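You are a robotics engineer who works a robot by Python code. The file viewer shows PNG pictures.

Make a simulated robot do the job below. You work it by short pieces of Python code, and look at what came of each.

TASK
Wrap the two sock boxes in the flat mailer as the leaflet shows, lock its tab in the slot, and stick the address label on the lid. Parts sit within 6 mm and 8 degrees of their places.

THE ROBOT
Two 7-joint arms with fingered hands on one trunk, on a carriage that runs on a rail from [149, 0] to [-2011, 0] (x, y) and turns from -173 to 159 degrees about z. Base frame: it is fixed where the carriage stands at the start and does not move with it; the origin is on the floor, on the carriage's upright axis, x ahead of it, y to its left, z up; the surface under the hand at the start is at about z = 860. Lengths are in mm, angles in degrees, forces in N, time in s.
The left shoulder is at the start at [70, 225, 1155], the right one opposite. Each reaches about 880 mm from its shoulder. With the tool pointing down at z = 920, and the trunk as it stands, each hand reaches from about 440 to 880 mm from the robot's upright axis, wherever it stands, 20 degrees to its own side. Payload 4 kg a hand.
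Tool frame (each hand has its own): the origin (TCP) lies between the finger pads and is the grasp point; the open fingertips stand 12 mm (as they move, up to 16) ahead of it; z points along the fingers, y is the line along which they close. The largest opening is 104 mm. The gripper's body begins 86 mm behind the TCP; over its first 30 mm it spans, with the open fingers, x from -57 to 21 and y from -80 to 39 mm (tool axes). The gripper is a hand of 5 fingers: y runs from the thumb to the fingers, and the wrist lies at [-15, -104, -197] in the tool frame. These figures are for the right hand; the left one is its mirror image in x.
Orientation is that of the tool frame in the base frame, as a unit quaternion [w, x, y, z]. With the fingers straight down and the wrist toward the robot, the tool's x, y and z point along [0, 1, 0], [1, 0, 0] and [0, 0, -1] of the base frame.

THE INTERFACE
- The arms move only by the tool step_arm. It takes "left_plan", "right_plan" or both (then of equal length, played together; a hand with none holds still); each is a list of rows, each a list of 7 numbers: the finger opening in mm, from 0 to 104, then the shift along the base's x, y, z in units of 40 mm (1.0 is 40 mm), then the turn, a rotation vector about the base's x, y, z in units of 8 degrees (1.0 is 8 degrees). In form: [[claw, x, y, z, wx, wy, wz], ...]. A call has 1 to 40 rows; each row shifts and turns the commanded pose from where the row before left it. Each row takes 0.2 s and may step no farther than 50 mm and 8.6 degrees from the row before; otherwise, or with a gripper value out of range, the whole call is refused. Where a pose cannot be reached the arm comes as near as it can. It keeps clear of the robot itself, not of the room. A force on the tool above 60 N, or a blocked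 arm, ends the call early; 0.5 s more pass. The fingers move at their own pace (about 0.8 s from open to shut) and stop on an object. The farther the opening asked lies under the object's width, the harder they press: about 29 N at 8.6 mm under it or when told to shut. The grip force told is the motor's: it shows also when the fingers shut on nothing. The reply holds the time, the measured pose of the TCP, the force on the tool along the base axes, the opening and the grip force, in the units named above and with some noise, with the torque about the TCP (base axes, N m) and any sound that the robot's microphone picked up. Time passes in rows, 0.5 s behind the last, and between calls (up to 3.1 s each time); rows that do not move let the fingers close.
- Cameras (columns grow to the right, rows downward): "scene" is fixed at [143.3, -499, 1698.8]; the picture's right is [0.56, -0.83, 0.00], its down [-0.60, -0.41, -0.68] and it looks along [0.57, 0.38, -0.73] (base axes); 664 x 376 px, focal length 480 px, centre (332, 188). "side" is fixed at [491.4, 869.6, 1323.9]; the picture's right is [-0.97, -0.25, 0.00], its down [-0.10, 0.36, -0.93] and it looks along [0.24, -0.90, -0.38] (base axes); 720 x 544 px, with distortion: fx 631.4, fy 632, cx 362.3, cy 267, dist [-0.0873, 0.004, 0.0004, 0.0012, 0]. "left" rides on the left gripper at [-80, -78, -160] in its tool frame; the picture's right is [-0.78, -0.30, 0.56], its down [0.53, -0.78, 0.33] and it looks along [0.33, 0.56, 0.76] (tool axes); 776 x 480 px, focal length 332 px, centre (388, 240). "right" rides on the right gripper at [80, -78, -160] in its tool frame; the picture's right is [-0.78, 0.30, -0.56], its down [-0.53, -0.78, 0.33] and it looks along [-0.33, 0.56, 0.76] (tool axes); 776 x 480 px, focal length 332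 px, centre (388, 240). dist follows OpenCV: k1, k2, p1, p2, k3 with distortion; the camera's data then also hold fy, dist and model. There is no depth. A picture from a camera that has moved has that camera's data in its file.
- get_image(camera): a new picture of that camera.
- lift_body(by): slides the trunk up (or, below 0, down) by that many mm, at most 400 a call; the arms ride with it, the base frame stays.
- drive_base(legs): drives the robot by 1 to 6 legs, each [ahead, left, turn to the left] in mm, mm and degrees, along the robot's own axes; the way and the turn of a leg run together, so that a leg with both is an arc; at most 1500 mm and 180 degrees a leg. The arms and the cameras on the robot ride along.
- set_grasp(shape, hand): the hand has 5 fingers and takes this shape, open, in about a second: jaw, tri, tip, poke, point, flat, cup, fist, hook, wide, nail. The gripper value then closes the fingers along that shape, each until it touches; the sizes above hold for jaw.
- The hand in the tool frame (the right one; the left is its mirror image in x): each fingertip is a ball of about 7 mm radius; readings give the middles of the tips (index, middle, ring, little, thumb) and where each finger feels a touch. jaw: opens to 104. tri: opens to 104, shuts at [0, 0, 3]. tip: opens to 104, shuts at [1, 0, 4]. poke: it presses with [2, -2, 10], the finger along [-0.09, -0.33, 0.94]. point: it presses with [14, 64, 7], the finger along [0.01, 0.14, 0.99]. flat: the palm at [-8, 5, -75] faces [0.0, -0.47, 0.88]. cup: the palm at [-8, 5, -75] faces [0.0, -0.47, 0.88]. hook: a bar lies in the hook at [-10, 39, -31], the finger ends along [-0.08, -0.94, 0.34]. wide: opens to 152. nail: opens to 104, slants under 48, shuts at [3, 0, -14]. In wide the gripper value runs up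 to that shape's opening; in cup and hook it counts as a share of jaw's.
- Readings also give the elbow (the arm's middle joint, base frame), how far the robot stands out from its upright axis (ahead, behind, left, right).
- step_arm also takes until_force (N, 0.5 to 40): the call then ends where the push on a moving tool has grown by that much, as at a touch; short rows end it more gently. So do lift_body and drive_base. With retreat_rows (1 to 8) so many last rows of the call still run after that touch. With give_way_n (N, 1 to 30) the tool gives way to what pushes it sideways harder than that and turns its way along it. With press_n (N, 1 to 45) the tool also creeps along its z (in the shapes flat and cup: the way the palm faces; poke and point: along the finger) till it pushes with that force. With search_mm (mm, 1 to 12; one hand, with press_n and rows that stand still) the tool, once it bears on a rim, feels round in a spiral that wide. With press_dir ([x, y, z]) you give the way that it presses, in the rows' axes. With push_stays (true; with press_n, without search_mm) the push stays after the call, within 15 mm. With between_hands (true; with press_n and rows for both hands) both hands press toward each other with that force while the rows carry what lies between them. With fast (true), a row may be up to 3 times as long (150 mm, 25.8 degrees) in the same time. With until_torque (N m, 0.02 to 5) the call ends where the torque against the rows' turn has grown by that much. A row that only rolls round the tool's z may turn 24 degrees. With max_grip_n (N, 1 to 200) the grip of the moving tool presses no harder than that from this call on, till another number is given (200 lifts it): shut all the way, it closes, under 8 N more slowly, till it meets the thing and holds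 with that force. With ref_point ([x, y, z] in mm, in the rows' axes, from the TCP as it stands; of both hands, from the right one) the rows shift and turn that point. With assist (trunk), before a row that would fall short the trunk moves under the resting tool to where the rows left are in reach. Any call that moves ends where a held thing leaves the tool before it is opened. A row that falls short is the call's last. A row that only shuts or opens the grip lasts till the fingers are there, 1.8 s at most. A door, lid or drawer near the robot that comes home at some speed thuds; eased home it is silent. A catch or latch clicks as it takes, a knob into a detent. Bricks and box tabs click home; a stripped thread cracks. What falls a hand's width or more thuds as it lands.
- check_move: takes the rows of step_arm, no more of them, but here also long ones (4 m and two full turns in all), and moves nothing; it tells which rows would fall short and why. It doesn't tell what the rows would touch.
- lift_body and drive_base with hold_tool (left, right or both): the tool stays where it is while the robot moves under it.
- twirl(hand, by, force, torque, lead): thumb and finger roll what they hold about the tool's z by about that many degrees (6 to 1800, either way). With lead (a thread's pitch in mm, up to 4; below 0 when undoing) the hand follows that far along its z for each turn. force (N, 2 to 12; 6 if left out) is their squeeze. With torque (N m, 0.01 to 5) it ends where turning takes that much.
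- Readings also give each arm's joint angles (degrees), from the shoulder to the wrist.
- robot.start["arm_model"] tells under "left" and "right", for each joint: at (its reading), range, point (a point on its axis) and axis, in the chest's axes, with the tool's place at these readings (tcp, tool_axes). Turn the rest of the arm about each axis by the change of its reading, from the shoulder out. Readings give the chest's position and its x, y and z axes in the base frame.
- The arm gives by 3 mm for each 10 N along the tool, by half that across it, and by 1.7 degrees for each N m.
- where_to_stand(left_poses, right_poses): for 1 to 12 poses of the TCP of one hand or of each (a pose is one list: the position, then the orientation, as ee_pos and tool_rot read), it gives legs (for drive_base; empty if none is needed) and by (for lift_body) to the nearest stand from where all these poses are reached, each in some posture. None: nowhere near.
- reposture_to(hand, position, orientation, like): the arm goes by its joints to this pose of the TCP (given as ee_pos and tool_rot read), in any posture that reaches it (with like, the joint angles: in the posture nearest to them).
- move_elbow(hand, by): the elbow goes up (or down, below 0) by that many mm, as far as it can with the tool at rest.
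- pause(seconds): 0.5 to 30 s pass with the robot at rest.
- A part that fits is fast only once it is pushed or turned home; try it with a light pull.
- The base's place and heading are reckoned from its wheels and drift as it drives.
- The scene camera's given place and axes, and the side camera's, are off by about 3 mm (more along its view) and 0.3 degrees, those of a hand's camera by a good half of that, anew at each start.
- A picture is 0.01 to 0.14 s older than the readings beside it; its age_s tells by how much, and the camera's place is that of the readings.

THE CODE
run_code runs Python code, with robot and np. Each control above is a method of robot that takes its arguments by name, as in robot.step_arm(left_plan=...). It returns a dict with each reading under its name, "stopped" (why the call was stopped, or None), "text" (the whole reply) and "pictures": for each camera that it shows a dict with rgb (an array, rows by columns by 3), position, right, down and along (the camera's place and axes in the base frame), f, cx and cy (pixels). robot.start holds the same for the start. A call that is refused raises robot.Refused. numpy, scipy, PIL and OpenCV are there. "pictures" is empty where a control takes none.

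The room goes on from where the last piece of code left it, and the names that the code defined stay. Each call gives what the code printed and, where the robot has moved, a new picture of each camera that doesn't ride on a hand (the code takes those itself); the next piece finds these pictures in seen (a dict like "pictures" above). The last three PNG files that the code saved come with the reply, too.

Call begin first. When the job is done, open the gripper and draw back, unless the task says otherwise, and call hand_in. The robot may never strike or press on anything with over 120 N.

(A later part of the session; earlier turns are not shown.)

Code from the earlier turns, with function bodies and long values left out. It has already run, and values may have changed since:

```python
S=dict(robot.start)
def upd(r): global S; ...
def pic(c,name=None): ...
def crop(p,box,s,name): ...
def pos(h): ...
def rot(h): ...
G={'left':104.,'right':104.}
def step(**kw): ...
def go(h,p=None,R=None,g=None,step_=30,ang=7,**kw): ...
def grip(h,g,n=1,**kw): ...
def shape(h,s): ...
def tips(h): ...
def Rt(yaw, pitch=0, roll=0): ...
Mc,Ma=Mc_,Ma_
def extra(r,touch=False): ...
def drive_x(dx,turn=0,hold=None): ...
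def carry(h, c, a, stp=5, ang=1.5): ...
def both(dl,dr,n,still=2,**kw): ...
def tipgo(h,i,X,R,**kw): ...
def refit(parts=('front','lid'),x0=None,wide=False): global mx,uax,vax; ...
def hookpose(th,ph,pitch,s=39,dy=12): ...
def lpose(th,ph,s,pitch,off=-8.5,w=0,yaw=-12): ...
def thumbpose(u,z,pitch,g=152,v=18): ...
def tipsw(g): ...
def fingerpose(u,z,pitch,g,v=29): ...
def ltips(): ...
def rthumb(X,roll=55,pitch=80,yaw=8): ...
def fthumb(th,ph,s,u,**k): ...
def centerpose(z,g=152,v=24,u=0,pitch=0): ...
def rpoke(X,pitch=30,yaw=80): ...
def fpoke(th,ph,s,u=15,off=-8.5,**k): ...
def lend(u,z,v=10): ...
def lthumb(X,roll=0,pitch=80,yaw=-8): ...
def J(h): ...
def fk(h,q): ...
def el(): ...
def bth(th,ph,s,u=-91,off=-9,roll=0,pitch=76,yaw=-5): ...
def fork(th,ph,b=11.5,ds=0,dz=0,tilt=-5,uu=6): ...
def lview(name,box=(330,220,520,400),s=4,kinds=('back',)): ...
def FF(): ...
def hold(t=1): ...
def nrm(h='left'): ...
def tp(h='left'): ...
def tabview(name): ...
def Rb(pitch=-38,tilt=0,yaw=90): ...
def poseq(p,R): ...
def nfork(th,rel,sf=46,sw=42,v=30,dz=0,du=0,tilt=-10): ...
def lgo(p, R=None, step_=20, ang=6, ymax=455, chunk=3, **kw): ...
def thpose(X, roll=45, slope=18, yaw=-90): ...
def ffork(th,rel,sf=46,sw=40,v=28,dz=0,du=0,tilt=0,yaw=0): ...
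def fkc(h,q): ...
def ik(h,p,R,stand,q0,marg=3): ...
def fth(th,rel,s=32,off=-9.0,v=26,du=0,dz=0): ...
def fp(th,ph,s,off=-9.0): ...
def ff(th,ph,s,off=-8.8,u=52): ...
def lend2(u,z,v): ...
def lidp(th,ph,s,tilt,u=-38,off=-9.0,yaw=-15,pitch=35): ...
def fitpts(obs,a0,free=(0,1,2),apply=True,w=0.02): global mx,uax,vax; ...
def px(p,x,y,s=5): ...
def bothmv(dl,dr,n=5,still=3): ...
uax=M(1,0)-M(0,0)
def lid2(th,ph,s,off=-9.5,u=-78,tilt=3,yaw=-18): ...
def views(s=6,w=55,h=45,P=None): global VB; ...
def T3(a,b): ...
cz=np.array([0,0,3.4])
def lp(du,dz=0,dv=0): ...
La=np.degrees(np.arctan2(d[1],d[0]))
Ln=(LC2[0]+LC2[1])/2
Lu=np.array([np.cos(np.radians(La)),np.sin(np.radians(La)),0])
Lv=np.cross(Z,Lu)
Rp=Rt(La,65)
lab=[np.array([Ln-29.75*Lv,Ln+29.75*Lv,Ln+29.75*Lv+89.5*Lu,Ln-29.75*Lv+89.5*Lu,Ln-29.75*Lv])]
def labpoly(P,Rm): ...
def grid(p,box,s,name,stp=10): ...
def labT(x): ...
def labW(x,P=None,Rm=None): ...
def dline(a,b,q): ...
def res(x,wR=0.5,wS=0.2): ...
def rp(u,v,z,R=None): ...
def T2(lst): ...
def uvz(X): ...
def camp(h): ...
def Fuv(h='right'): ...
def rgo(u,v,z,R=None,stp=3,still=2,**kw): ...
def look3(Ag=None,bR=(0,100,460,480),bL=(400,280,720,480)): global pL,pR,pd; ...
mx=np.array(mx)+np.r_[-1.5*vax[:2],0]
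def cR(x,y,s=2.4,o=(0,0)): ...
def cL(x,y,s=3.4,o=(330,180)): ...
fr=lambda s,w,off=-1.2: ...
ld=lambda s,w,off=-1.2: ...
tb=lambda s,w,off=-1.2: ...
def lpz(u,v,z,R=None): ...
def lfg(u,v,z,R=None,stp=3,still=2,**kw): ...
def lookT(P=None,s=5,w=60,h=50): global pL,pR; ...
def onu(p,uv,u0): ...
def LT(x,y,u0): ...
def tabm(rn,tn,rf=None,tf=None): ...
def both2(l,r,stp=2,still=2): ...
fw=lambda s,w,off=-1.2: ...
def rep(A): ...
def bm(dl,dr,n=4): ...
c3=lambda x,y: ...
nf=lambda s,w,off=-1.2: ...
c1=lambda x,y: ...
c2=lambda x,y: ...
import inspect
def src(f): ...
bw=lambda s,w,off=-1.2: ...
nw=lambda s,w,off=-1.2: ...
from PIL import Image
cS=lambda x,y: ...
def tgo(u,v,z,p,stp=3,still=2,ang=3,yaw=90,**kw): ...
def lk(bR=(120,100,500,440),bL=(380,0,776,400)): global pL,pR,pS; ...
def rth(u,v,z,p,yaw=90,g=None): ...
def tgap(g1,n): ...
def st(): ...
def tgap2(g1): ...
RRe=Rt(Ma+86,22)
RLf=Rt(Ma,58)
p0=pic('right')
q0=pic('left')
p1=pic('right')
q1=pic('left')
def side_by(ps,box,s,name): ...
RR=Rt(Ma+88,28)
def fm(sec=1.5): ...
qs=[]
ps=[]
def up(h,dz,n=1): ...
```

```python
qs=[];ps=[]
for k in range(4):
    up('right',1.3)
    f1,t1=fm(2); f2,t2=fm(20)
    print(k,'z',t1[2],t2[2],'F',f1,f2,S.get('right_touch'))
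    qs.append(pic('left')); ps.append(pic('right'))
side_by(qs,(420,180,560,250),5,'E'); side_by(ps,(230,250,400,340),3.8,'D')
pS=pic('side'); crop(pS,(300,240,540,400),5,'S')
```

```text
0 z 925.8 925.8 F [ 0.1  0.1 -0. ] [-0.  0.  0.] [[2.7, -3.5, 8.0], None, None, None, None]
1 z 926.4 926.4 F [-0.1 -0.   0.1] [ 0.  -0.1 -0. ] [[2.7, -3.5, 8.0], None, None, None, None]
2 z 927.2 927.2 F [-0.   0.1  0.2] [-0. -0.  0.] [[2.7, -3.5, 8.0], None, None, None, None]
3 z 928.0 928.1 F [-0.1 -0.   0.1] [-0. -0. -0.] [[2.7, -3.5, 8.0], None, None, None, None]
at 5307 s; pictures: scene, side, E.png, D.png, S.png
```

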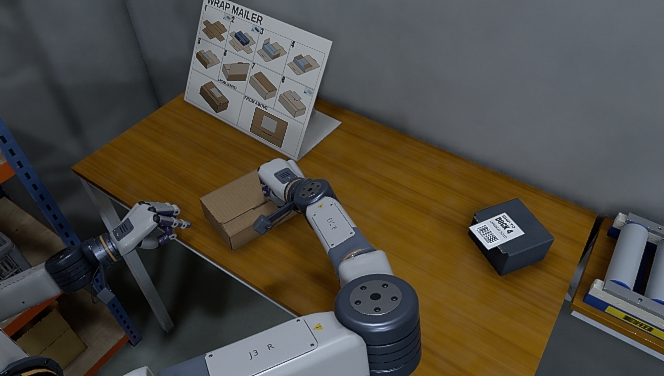

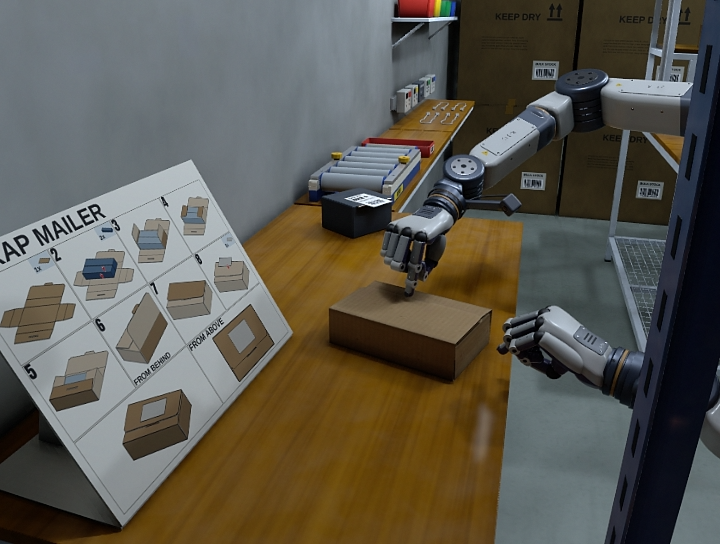

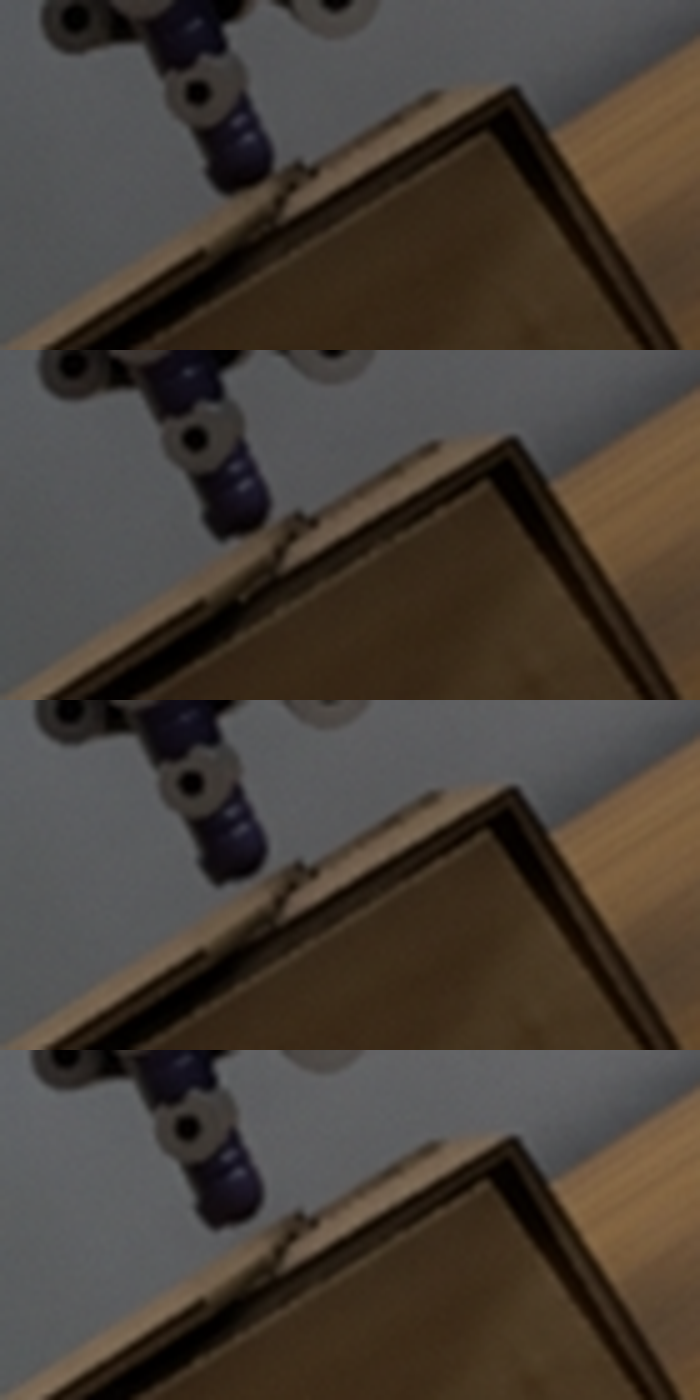

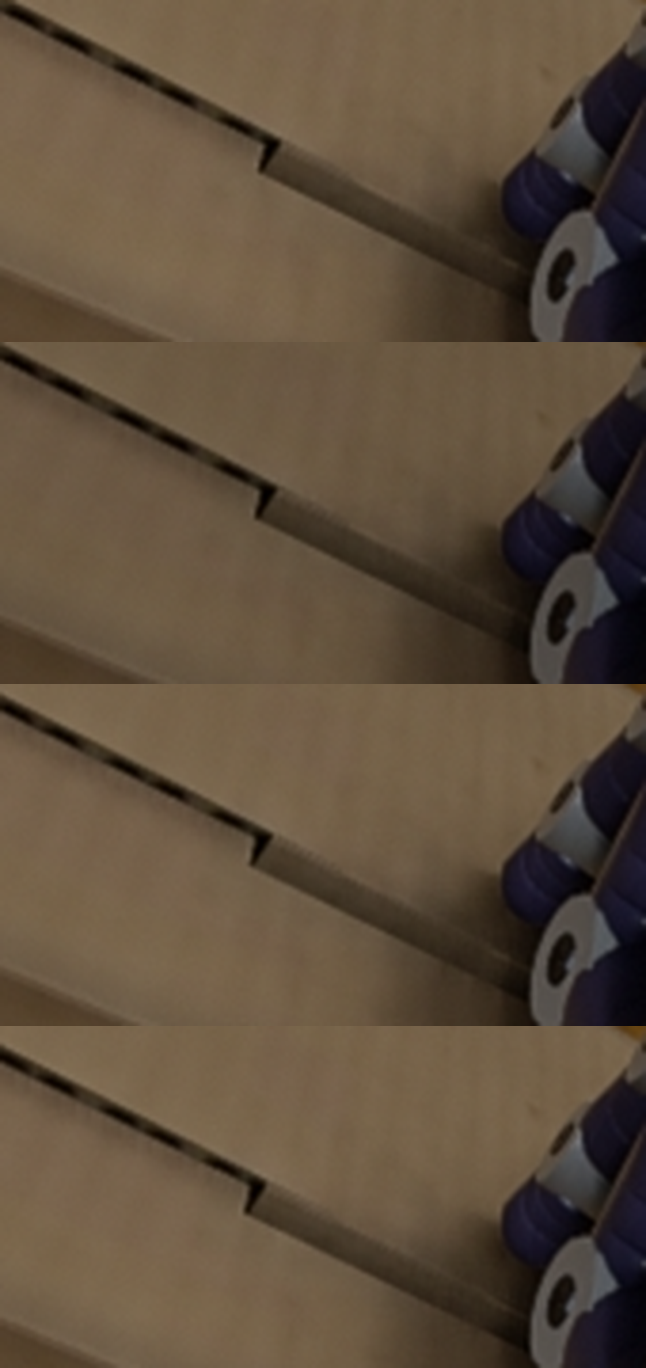

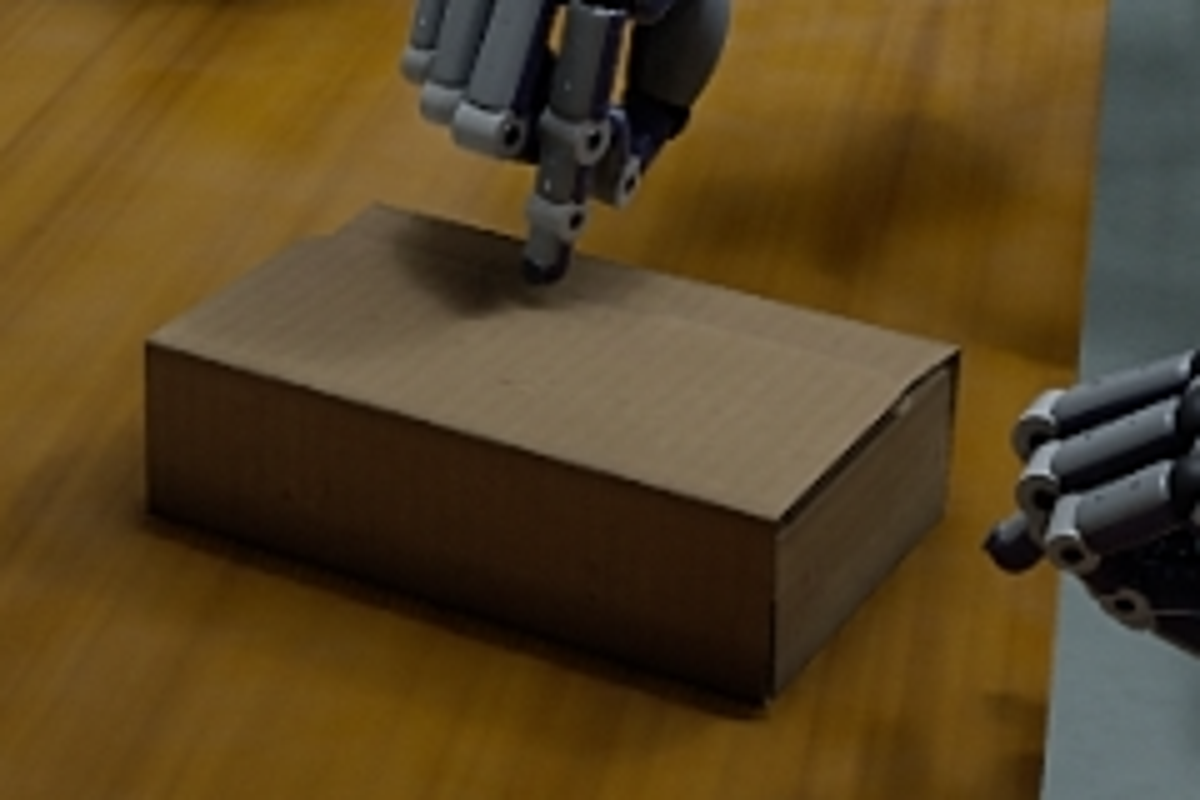

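```python
up('right',5.5,2); print(uvz(tips('right')[0]))
lfg(-120,8,885,R=Rt(Ma,52),stp=4)
for i in range(12):
    step(left_plan=[[G['left']]+list(uax*1.2/40)+[0,0,0]]+[[G['left'],0,0,0,0,0,0]]*3)
    f=Fuv('left'); 
    if f[0]<-0.45: break
print(uvz(tips('left')[0]),f,S.get('left_touch'))
qs=[];ps=[pic('right')]
for k in range(3):
    f2,t2=fm(20); print(f2,t2,Fuv('left'),S.get('left_touch'))
    ps.append(pic('right'))
side_by(ps,(230,250,400,340),3.8,'D')
pS=pic('side'); crop(pS,(300,240,540,400),5,'S')
```

```text
[ 20.6 -17.6 935.9]
L [-119.8    9.4  886.6] F [ 0.4 -0.1 -0.1] None [69.2, 376.9, 869.3]
[-107.2    9.3  886.5] [-0.5  0.   0.1] [[-5.2, 4.1, 11.1], None, None, None, None]
[-0.  -0.1  0. ] [ 20.8 -17.7 935.7] [-0.1 -0.   0.1] [[-5.2, 4.1, 11.1], None, None, None, None]
[ 0.1  0.  -0. ] [ 20.8 -17.7 935.7] [-0. -0.  0.] [[-5.2, 4.1, 11.1], None, None, None, None]
[-0.  -0.1 -0. ] [ 20.7 -17.8 935.7] [-0.  0.  0.] [[-5.2, 4.1, 11.1], None, None, None, None]
at 5380 s; pictures: scene, side, D.png, S.png
```

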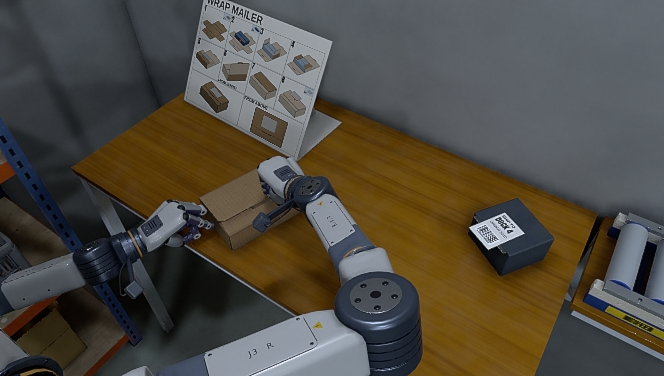

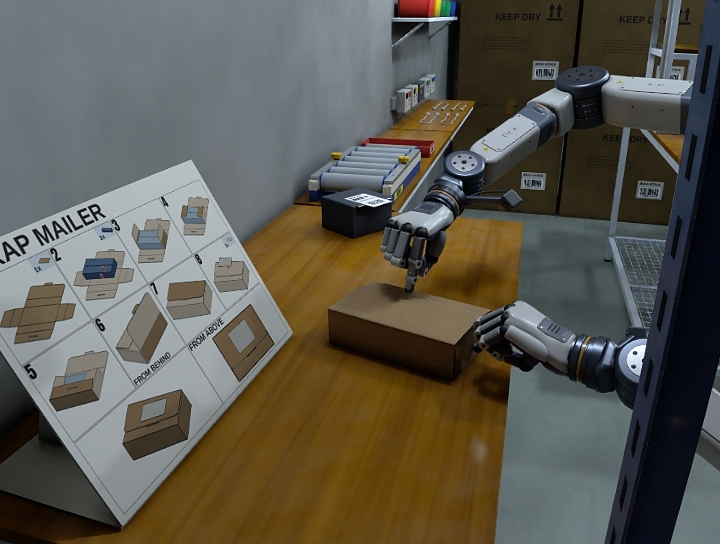

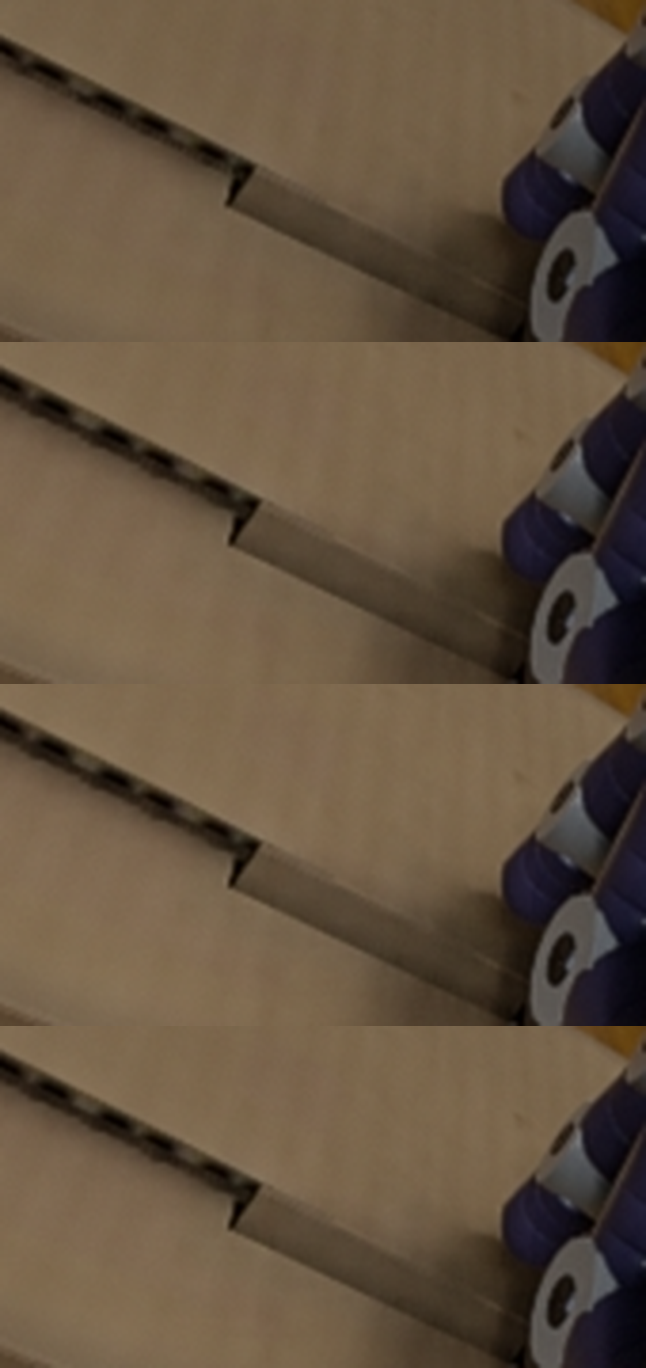

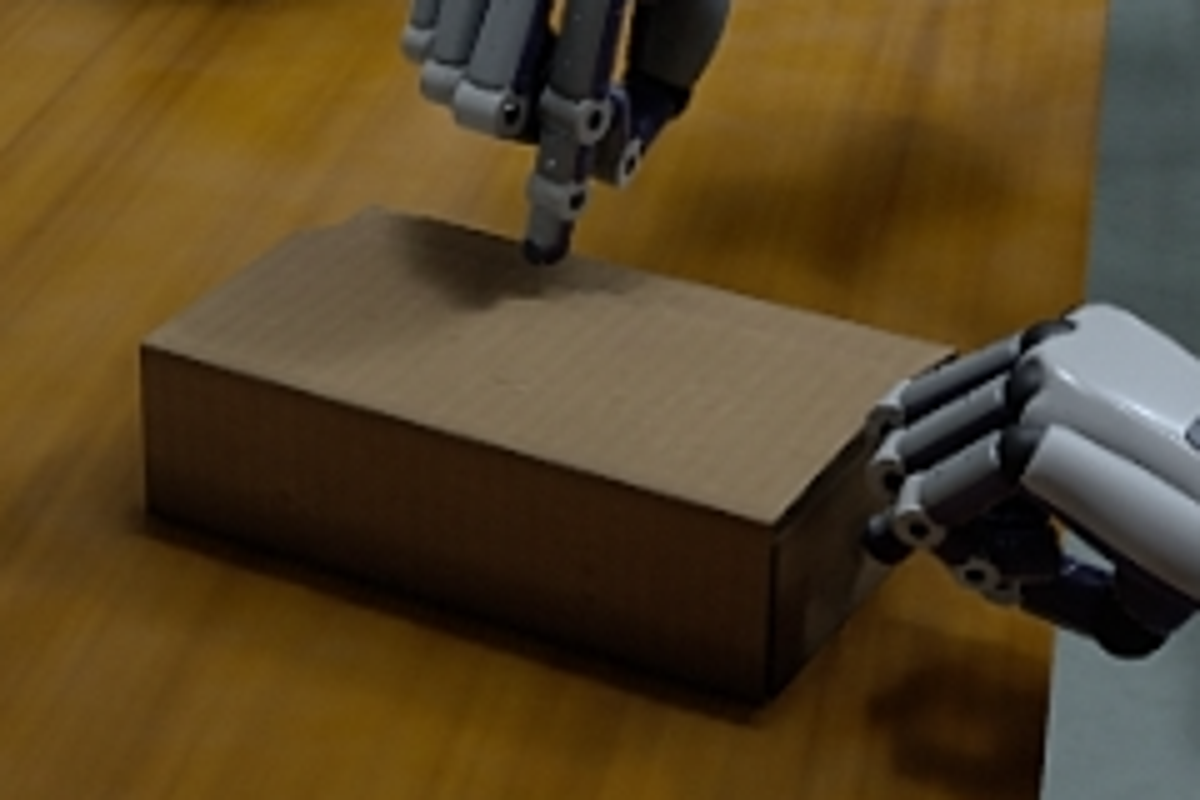

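```python
lfg(-135,10,900,R=Rt(Ma,52),stp=5)
lgo(*lpz(-135,30,955,Rt(Ma,45)))
lgo(*lpz(-70,66,950,Rt(Ma,35)))
pR=pic('right'); pL=pic('left'); pS=pic('side'); crop(pS,(300,240,540,400),5,'S'); grid(pR,(0,60,440,420),3.0,'R',20); grid(pL,(360,100,776,480),3.0,'L',20)
```

```text
L [-133.2    9.5  898.2] F [-0.6  0.2 -0.2] None [68.4, 389.1, 876.0]
elbows [127.1, 437.4, 921.1] [397.4, -392.1, 1179.4] JL [21.5, 36.0, -46.9, 129.5, -9.4, -45.4, 48.8] JR [91.2, 43.9, -111.6, 88.8, -18.7, 14.8, 103.9]
elbows [202.5, 437.9, 959.8] [395.8, -391.7, 1179.1] JL [38.1, 33.8, -50.9, 115.7, 10.1, -49.0, 42.4] JR [91.1, 43.9, -111.6, 88.8, -18.7, 14.8, 103.9]
at 5385 s; pictures: scene, side, S.png, R.png, L.png
```

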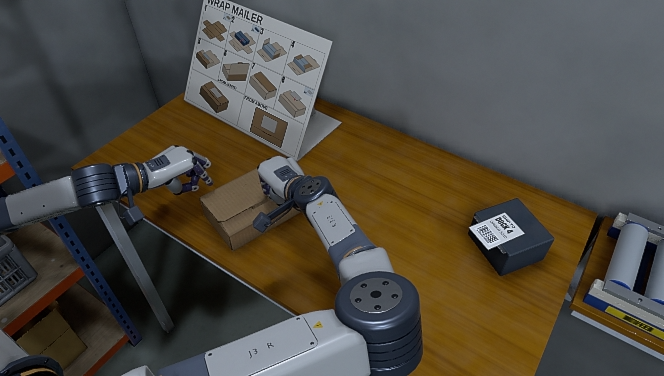

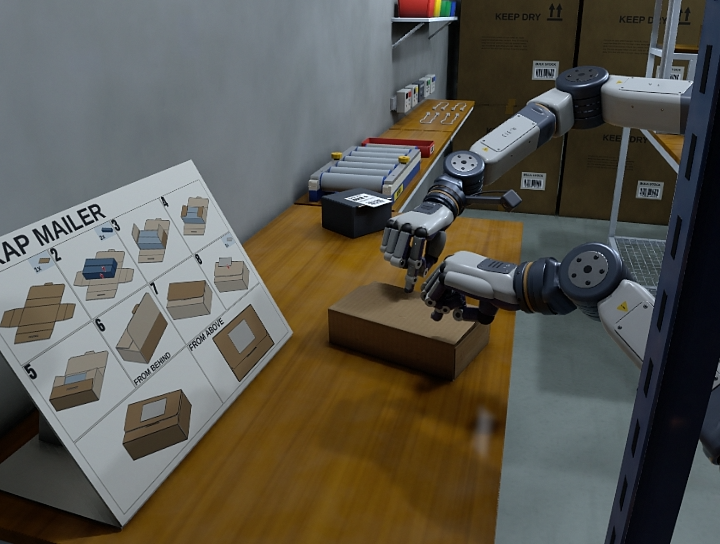

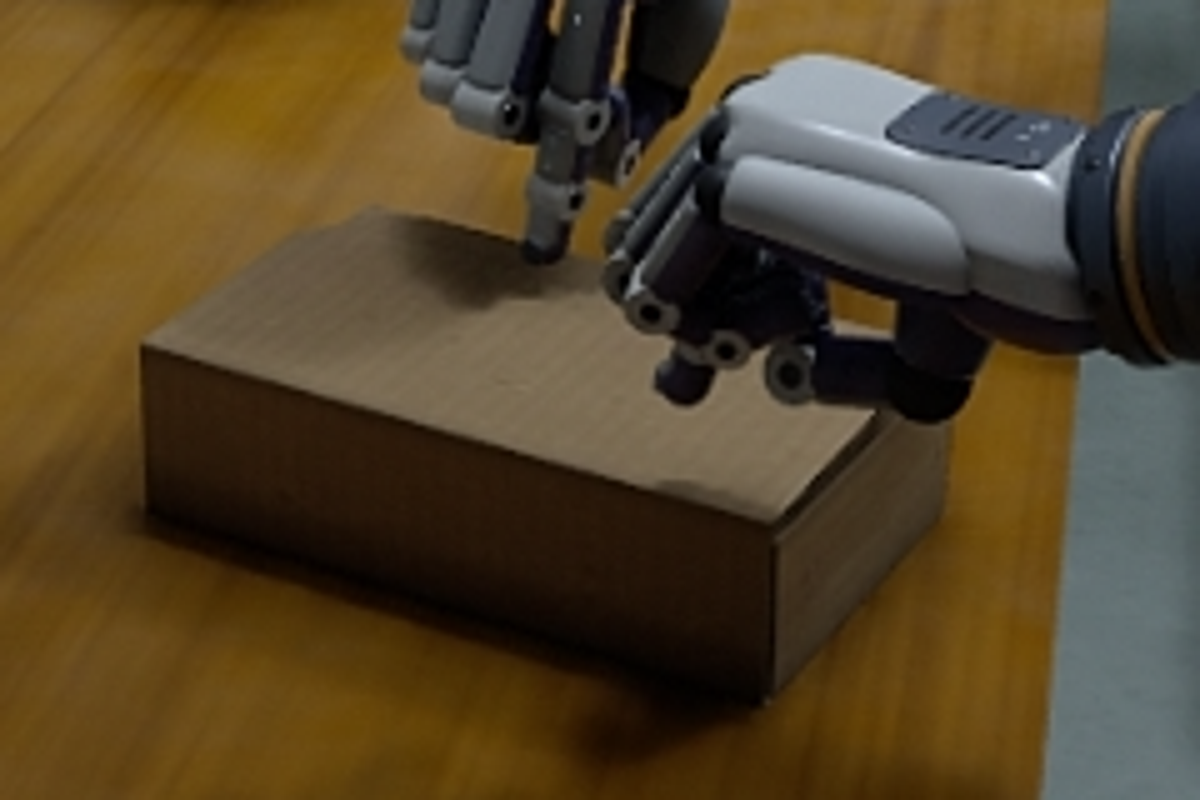

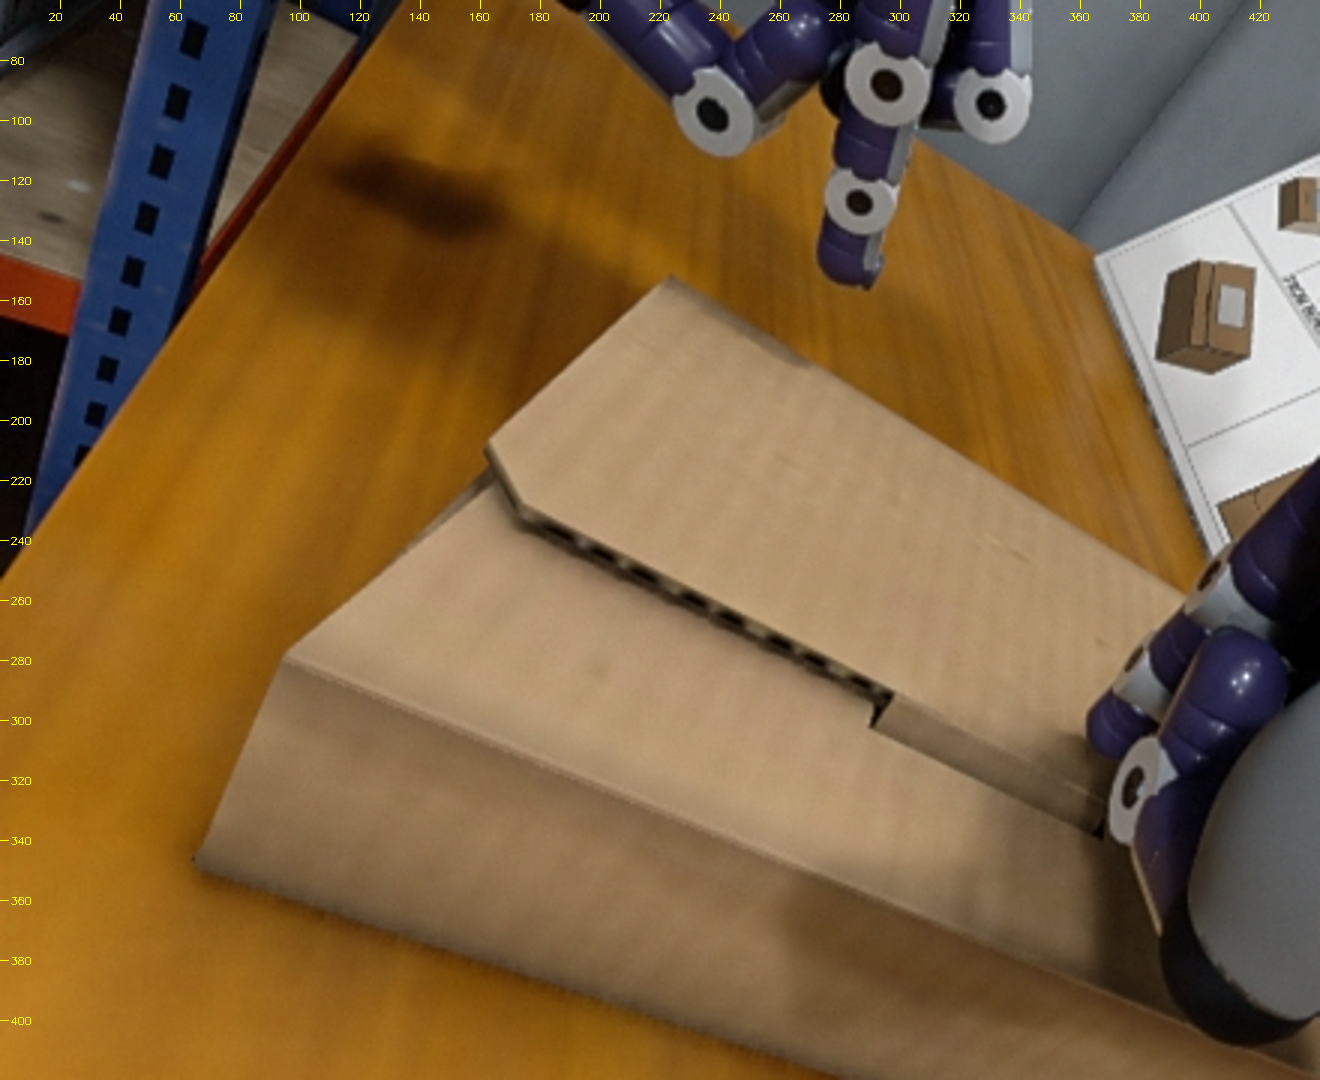

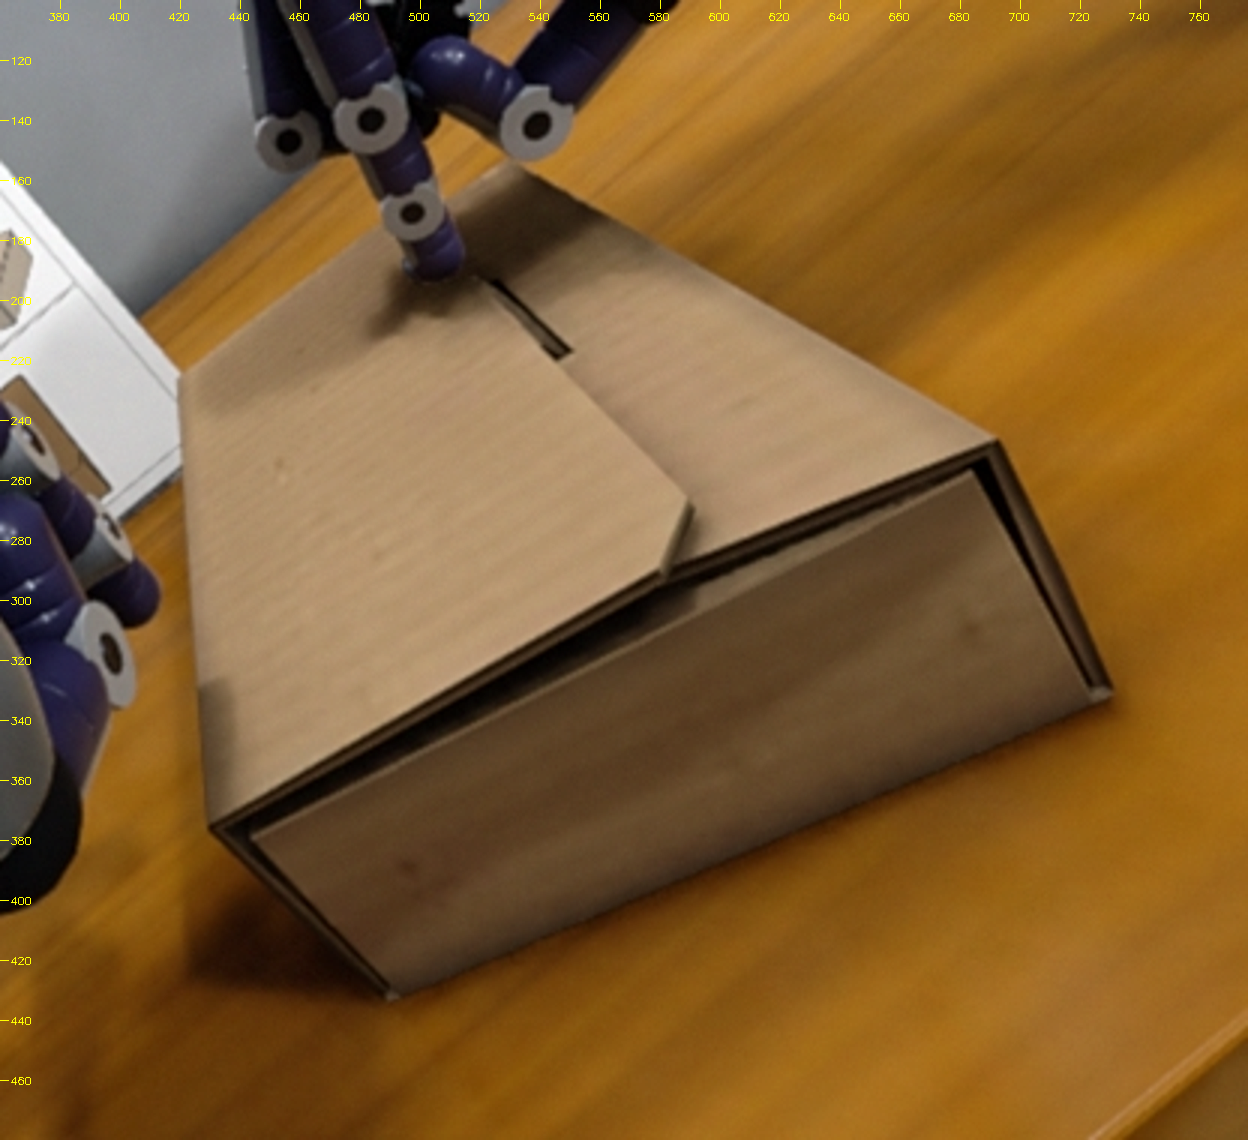

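```python
cS=lambda x,y:(300+x/5,240+y/5)
obs=[(pR,fr(29.5,-26),(290,302)),(pR,fr(29.5,26),(367.5,339.5)),(pR,fr(0,-101.5),(95,277)),(pR,fw(0,-101.5),(65,348)),
(pR,ld(85.5,-101.5),(163,206.5)),(pR,ld(96,-91),(175.5,228)),(pR,ld(0,-101.5),(223.5,152)),
(pL,fr(0,101.5),(531,153)),(pL,fr(29.5,26),(525,192.5)),(pL,fr(29.5,-26),(551.5,217)),(pL,ld(0,101.5),(420,225)),(pL,ld(0,-101.5),(430,374.5)),(pL,ld(85.5,-101.5),(580,288.5)),(pL,ld(96,-91),(589,265)),(pL,fr(0,-101.5),(692,246)),(pL,fw(0,-101.5),(731,330)),(pL,bw(0,-101.5),(488,431)),(pL,nf(0,61),(444,378)),(pL,nf(0,-61),(684,256.5)),
(pS,bw(0,101.5),cS(147,512)),(pS,bw(0,-101.5),cS(765,703)),(pS,bw(54.8,101.5),cS(140,344)),(pS,bw(54.8,-101.5),cS(772,525))]
x=fitpts(obs,[88,90,89,88,88,90,90]); print(mx)
print(uvz(tips('right')[0]))
RLt=Rt(Ma,35)
lfg(-70,60,934,R=RLt,stp=4)
for z in np.arange(929,920,-1.2):
    lfg(-70,60,z,R=RLt,stp=2,still=3)
    if Fuv('left')[2]>1.0: break
ps=[pic('right')]
for k in range(3):
    f2,t2=fm(10); print(f2,t2,Fuv('left'))
    ps.append(pic('right'))
side_by(ps,(230,250,400,340),3.8,'D')
```

```text
fit [88.6 87.1 88.9 88.4 88.  88.  90.   7.5  5.2  1.8] res [ 2.5  2.2  3.6  2.5 -3.5  1.1 -5.4  3.8 -1.7 -1.2 -1.6  0.3 -0.1 -2.5 -1.3  1.   0.8  1.1 -0.4  0.6 -0.3  1.3  0.4 -0.8 -1.1  0.2  0.3 -0.7 -3.7  1.5 -3.1
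 -2.2 -1.6 -0.2 -1.2  1.  -1.7  1.5 -1.2 -0.6 -1.5  0.2 -1.   0.5 -0.9  0.4  0.  -0.1 -0.   0.   0.  -0.  -0. ]
[637.1  42.2 -17.6]
[ 14.7 -25.7 935.6]
L [-70.4  59.1 931.5] F [ 0.2  0.1 -0.2] None [198.7, 431.5, 950.0]
L [-68.7  61.3 928.4] F [-0.1  0.1  0.1] None [197.4, 426.2, 947.8]
L [-69.4  61.4 925.7] F [0.2 0.3 0.4] None [196.1, 426.7, 948.2]
L [-68.   59.8 924.6] F [ 0.1 -0.   0.1] None [196.6, 428.3, 947.0]
L [-69.7  57.7 925.9] F [ 0.  -0.1  0.5] None [191.3, 428.8, 944.3]
L [-69.7  62.  925.6] F [-0.7 -0.8  1.6] None [196.6, 425.9, 947.7]
[-0.  -0.1 -0. ] [ 14.5 -25.7 935.7] [-0.2 -0.   1.6]
[ 0. -0. -0.] [ 14.5 -25.7 935.8] [0.6 0.2 1.3]
[-0.   0.  -0.1] [ 14.5 -25.7 935.8] [0.4 0.1 1.3]
at 5422 s; pictures: scene, side, D.png
```

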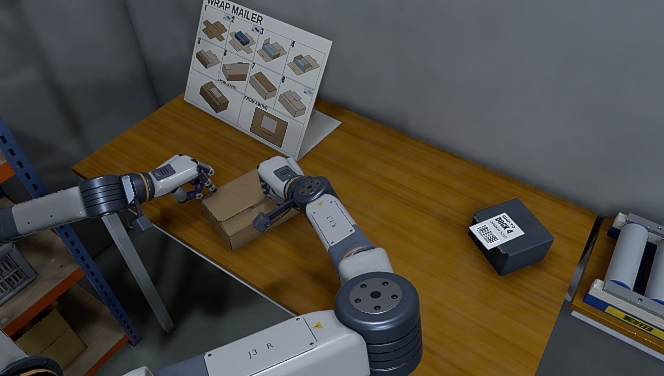

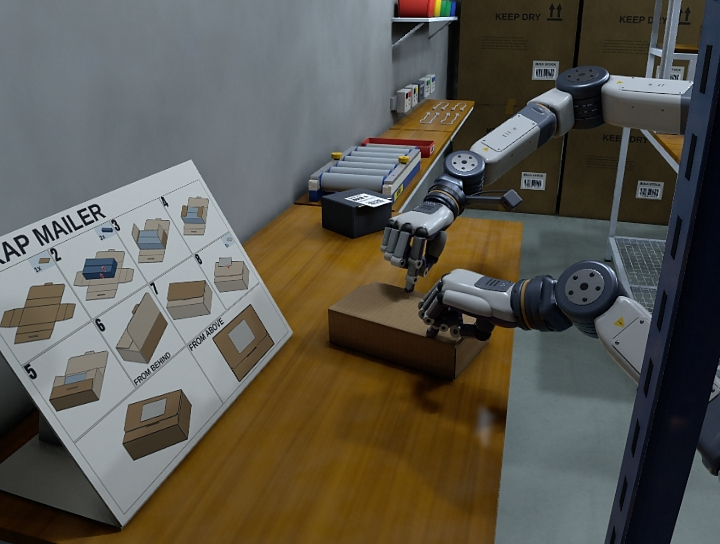

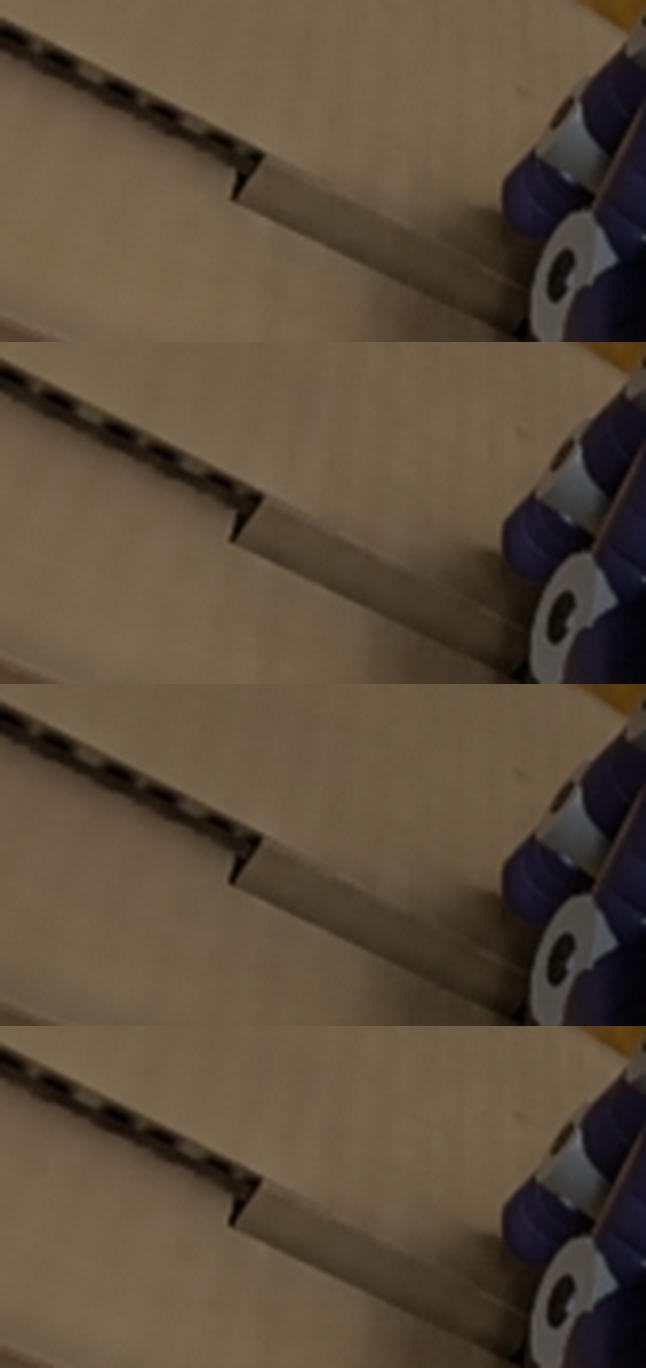

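```python
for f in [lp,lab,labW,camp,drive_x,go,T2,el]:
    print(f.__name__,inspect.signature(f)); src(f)
print(Ln,La)
lfg(-70,60,945,R=RLt,stp=3)
lgo(*lpz(-60,60,1010,RLt))
rgo(15,-26,960,stp=6)
rgo(30,-90,1040,stp=15)
go('right',(670,-330,1090),Rt(45,30))
drive_x(-33)
print(S['robot x, y, heading'],pos('left'),pos('right'))
```

```text
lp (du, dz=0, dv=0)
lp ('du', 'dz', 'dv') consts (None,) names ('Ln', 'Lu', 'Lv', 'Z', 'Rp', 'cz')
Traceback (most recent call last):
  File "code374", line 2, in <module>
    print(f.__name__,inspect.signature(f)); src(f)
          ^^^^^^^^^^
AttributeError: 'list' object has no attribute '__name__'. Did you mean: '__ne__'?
at 5422 s; pictures: none, as the robot has not moved
```

```python
print(lab,Ln,La,Lu,Lv,cz); print(Rp)
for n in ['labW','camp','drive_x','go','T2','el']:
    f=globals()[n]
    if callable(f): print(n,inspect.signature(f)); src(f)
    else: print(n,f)
lfg(-70,60,945,R=RLt,stp=3)
lgo(*lpz(-60,60,1010,RLt))
rgo(15,-26,960,stp=6)
rgo(30,-90,1040,stp=15)
go('right',(670,-330,1090),Rt(45,30))
drive_x(-33)
print(S['robot x, y, heading'],pos('left'),pos('right'))
```

```text
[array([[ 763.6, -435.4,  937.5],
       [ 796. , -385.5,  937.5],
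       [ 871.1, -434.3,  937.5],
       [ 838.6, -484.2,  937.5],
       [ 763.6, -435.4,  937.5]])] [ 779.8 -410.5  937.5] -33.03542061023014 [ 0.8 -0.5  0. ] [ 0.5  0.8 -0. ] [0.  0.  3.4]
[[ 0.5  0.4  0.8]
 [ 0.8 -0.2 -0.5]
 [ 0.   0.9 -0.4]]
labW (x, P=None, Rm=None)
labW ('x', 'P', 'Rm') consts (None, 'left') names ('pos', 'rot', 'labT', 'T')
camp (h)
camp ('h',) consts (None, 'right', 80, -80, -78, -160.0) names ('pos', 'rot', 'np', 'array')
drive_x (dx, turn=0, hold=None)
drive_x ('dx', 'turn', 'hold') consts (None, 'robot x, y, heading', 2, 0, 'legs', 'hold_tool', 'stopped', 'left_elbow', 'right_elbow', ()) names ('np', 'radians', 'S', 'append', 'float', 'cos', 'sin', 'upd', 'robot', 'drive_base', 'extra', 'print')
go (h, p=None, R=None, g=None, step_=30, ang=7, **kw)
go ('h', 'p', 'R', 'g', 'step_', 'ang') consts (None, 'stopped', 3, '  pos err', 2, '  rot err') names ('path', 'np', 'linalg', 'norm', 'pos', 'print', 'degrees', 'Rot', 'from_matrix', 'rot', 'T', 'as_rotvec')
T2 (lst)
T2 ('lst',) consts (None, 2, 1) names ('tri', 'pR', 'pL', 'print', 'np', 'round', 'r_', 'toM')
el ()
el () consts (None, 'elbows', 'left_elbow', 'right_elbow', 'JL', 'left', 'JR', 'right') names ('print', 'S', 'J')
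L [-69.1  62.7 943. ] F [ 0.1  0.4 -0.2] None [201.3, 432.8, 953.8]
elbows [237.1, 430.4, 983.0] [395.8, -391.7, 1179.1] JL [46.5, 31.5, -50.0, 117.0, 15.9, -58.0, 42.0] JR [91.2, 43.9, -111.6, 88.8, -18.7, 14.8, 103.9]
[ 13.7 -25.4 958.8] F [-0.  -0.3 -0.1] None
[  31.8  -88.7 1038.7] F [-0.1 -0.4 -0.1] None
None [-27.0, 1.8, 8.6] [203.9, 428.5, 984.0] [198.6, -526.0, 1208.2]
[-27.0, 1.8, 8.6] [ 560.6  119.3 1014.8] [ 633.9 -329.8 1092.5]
at 5433 s; pictures: scene, side
```

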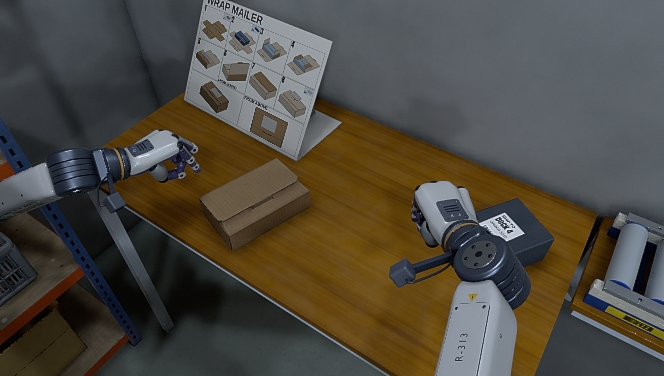

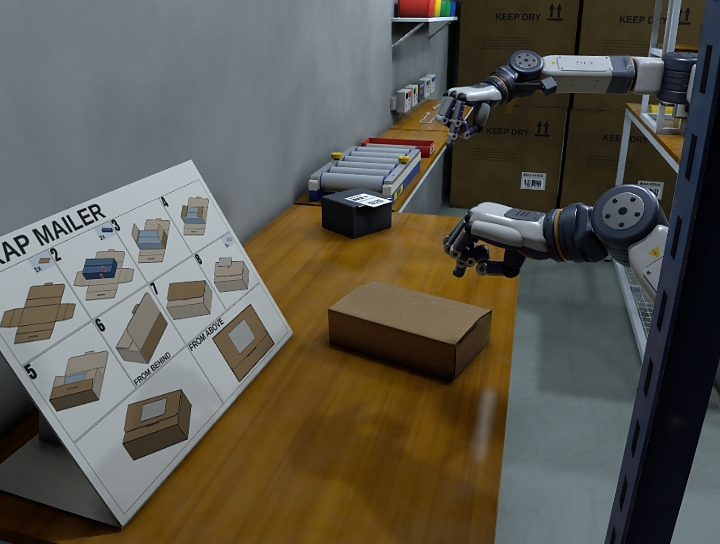

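```python
go('right',(670,-330,1090),Rt(45,30))
lgo((600,90,1070),Rt(-15,45))
shape('left','tri'); grip('left',26)
lgo((700,-30,1070),Rt(-11,65))
extra(upd(robot.move_elbow(hand='left',by=70))); el()
print(S['chest'] if 'chest' in S else [k for k in S if 'chest' in k])
```

```text
pos err [ 2.4 -0.7 -2.1]
elbows [235.2, 387.0, 983.4] [234.5, -510.9, 1217.9] JL [48.8, 23.1, -48.4, 112.5, 5.4, -56.3, 44.3] JR [112.7, 73.0, -116.3, 75.9, -26.4, 39.6, 115.8]
elbows [261.2, 230.1, 956.9] [234.5, -510.9, 1217.9] JL [46.0, -4.3, -48.5, 78.6, -46.4, -33.9, 68.9] JR [112.7, 73.0, -116.3, 75.9, -26.5, 39.6, 115.9]
elbows [305.4, 289.4, 1031.0] [231.7, -513.1, 1219.5] JL [62.5, 5.1, -73.6, 78.6, -40.0, -47.9, 91.8] JR [112.6, 73.0, -116.3, 76.0, -26.4, 39.5, 115.7]
['chest position', 'chest axes']
at 5443 s; pictures: scene, side
```

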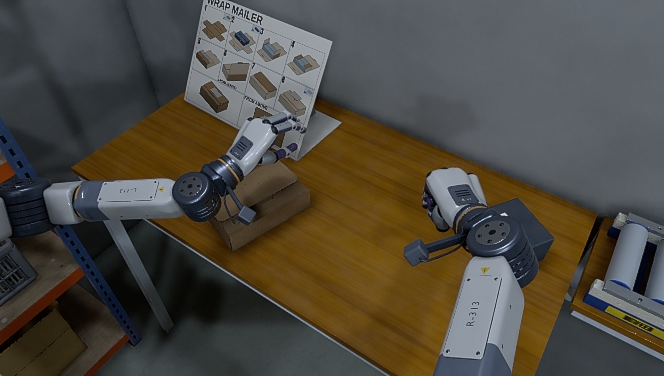

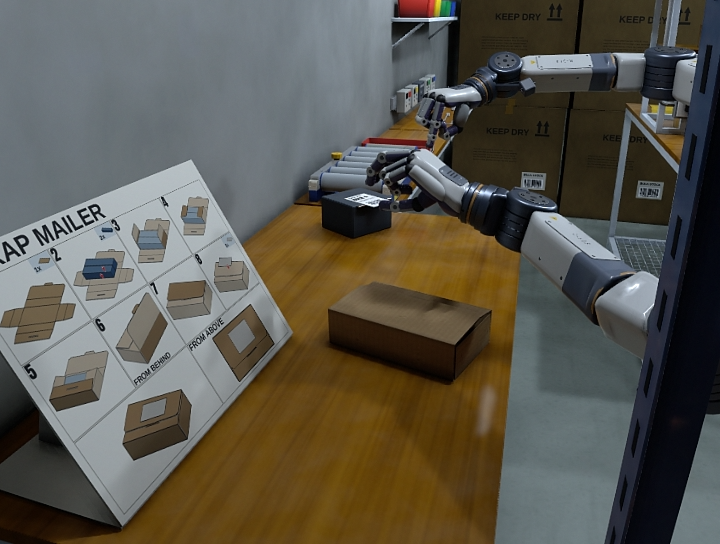

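```python
R=rot('left'); print([np.round(R.T@(np.array(t)-pos('left')),1) for t in tips('left')], S['chest position'])
drive_x(0,-22,hold='left'); el()
go('left',(765,-107,1060),Rt(-11,65)); el()
for i in range(3):
    if S['left_elbow'][2]>=1110: break
    extra(upd(robot.move_elbow(hand='left',by=float(min(70,1118-S['left_elbow'][2]))))); el()
print(pos('left'),pos('right'))
```

```text
[array([-7.9, 19.3,  4.1]), array([ 9. , 20. ,  4.1]), array([ 24.7,  -6.6, -55.1]), array([ 36.2,  -8.4, -62.2]), array([ -0.2, -21.4,   3.5])] [-28.1, 0.6, 1183.0]
None [-24.7, -0.5, -13.8] [369.5, 319.0, 1023.1] [18.7, -571.8, 1217.8]
elbows [369.5, 319.0, 1023.1] [18.7, -571.8, 1217.8] JL [55.5, 35.1, -65.7, 101.4, -36.2, -60.0, 87.9] JR [112.8, 73.0, -116.3, 76.0, -26.5, 39.6, 116.0]
elbows [395.4, 227.2, 1027.0] [18.7, -571.8, 1217.8] JL [60.7, 19.9, -66.5, 77.9, -40.5, -52.9, 92.2] JR [112.9, 73.0, -116.3, 76.0, -26.6, 39.6, 116.1]
elbows [417.8, 238.9, 1093.5] [21.5, -570.1, 1219.7] JL [73.7, 22.6, -87.9, 77.6, -32.2, -60.8, 105.5] JR [112.7, 73.0, -116.3, 76.0, -26.4, 39.5, 115.8]
elbows [422.0, 238.2, 1117.3] [21.5, -570.1, 1219.7] JL [78.2, 22.6, -95.1, 77.6, -28.8, -63.1, 109.8] JR [112.6, 73.0, -116.3, 76.0, -26.4, 39.5, 115.7]
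[ 766.3 -105.6 1059.9] [ 495.5 -570.6 1087. ]
at 5449 s; pictures: scene, side
```

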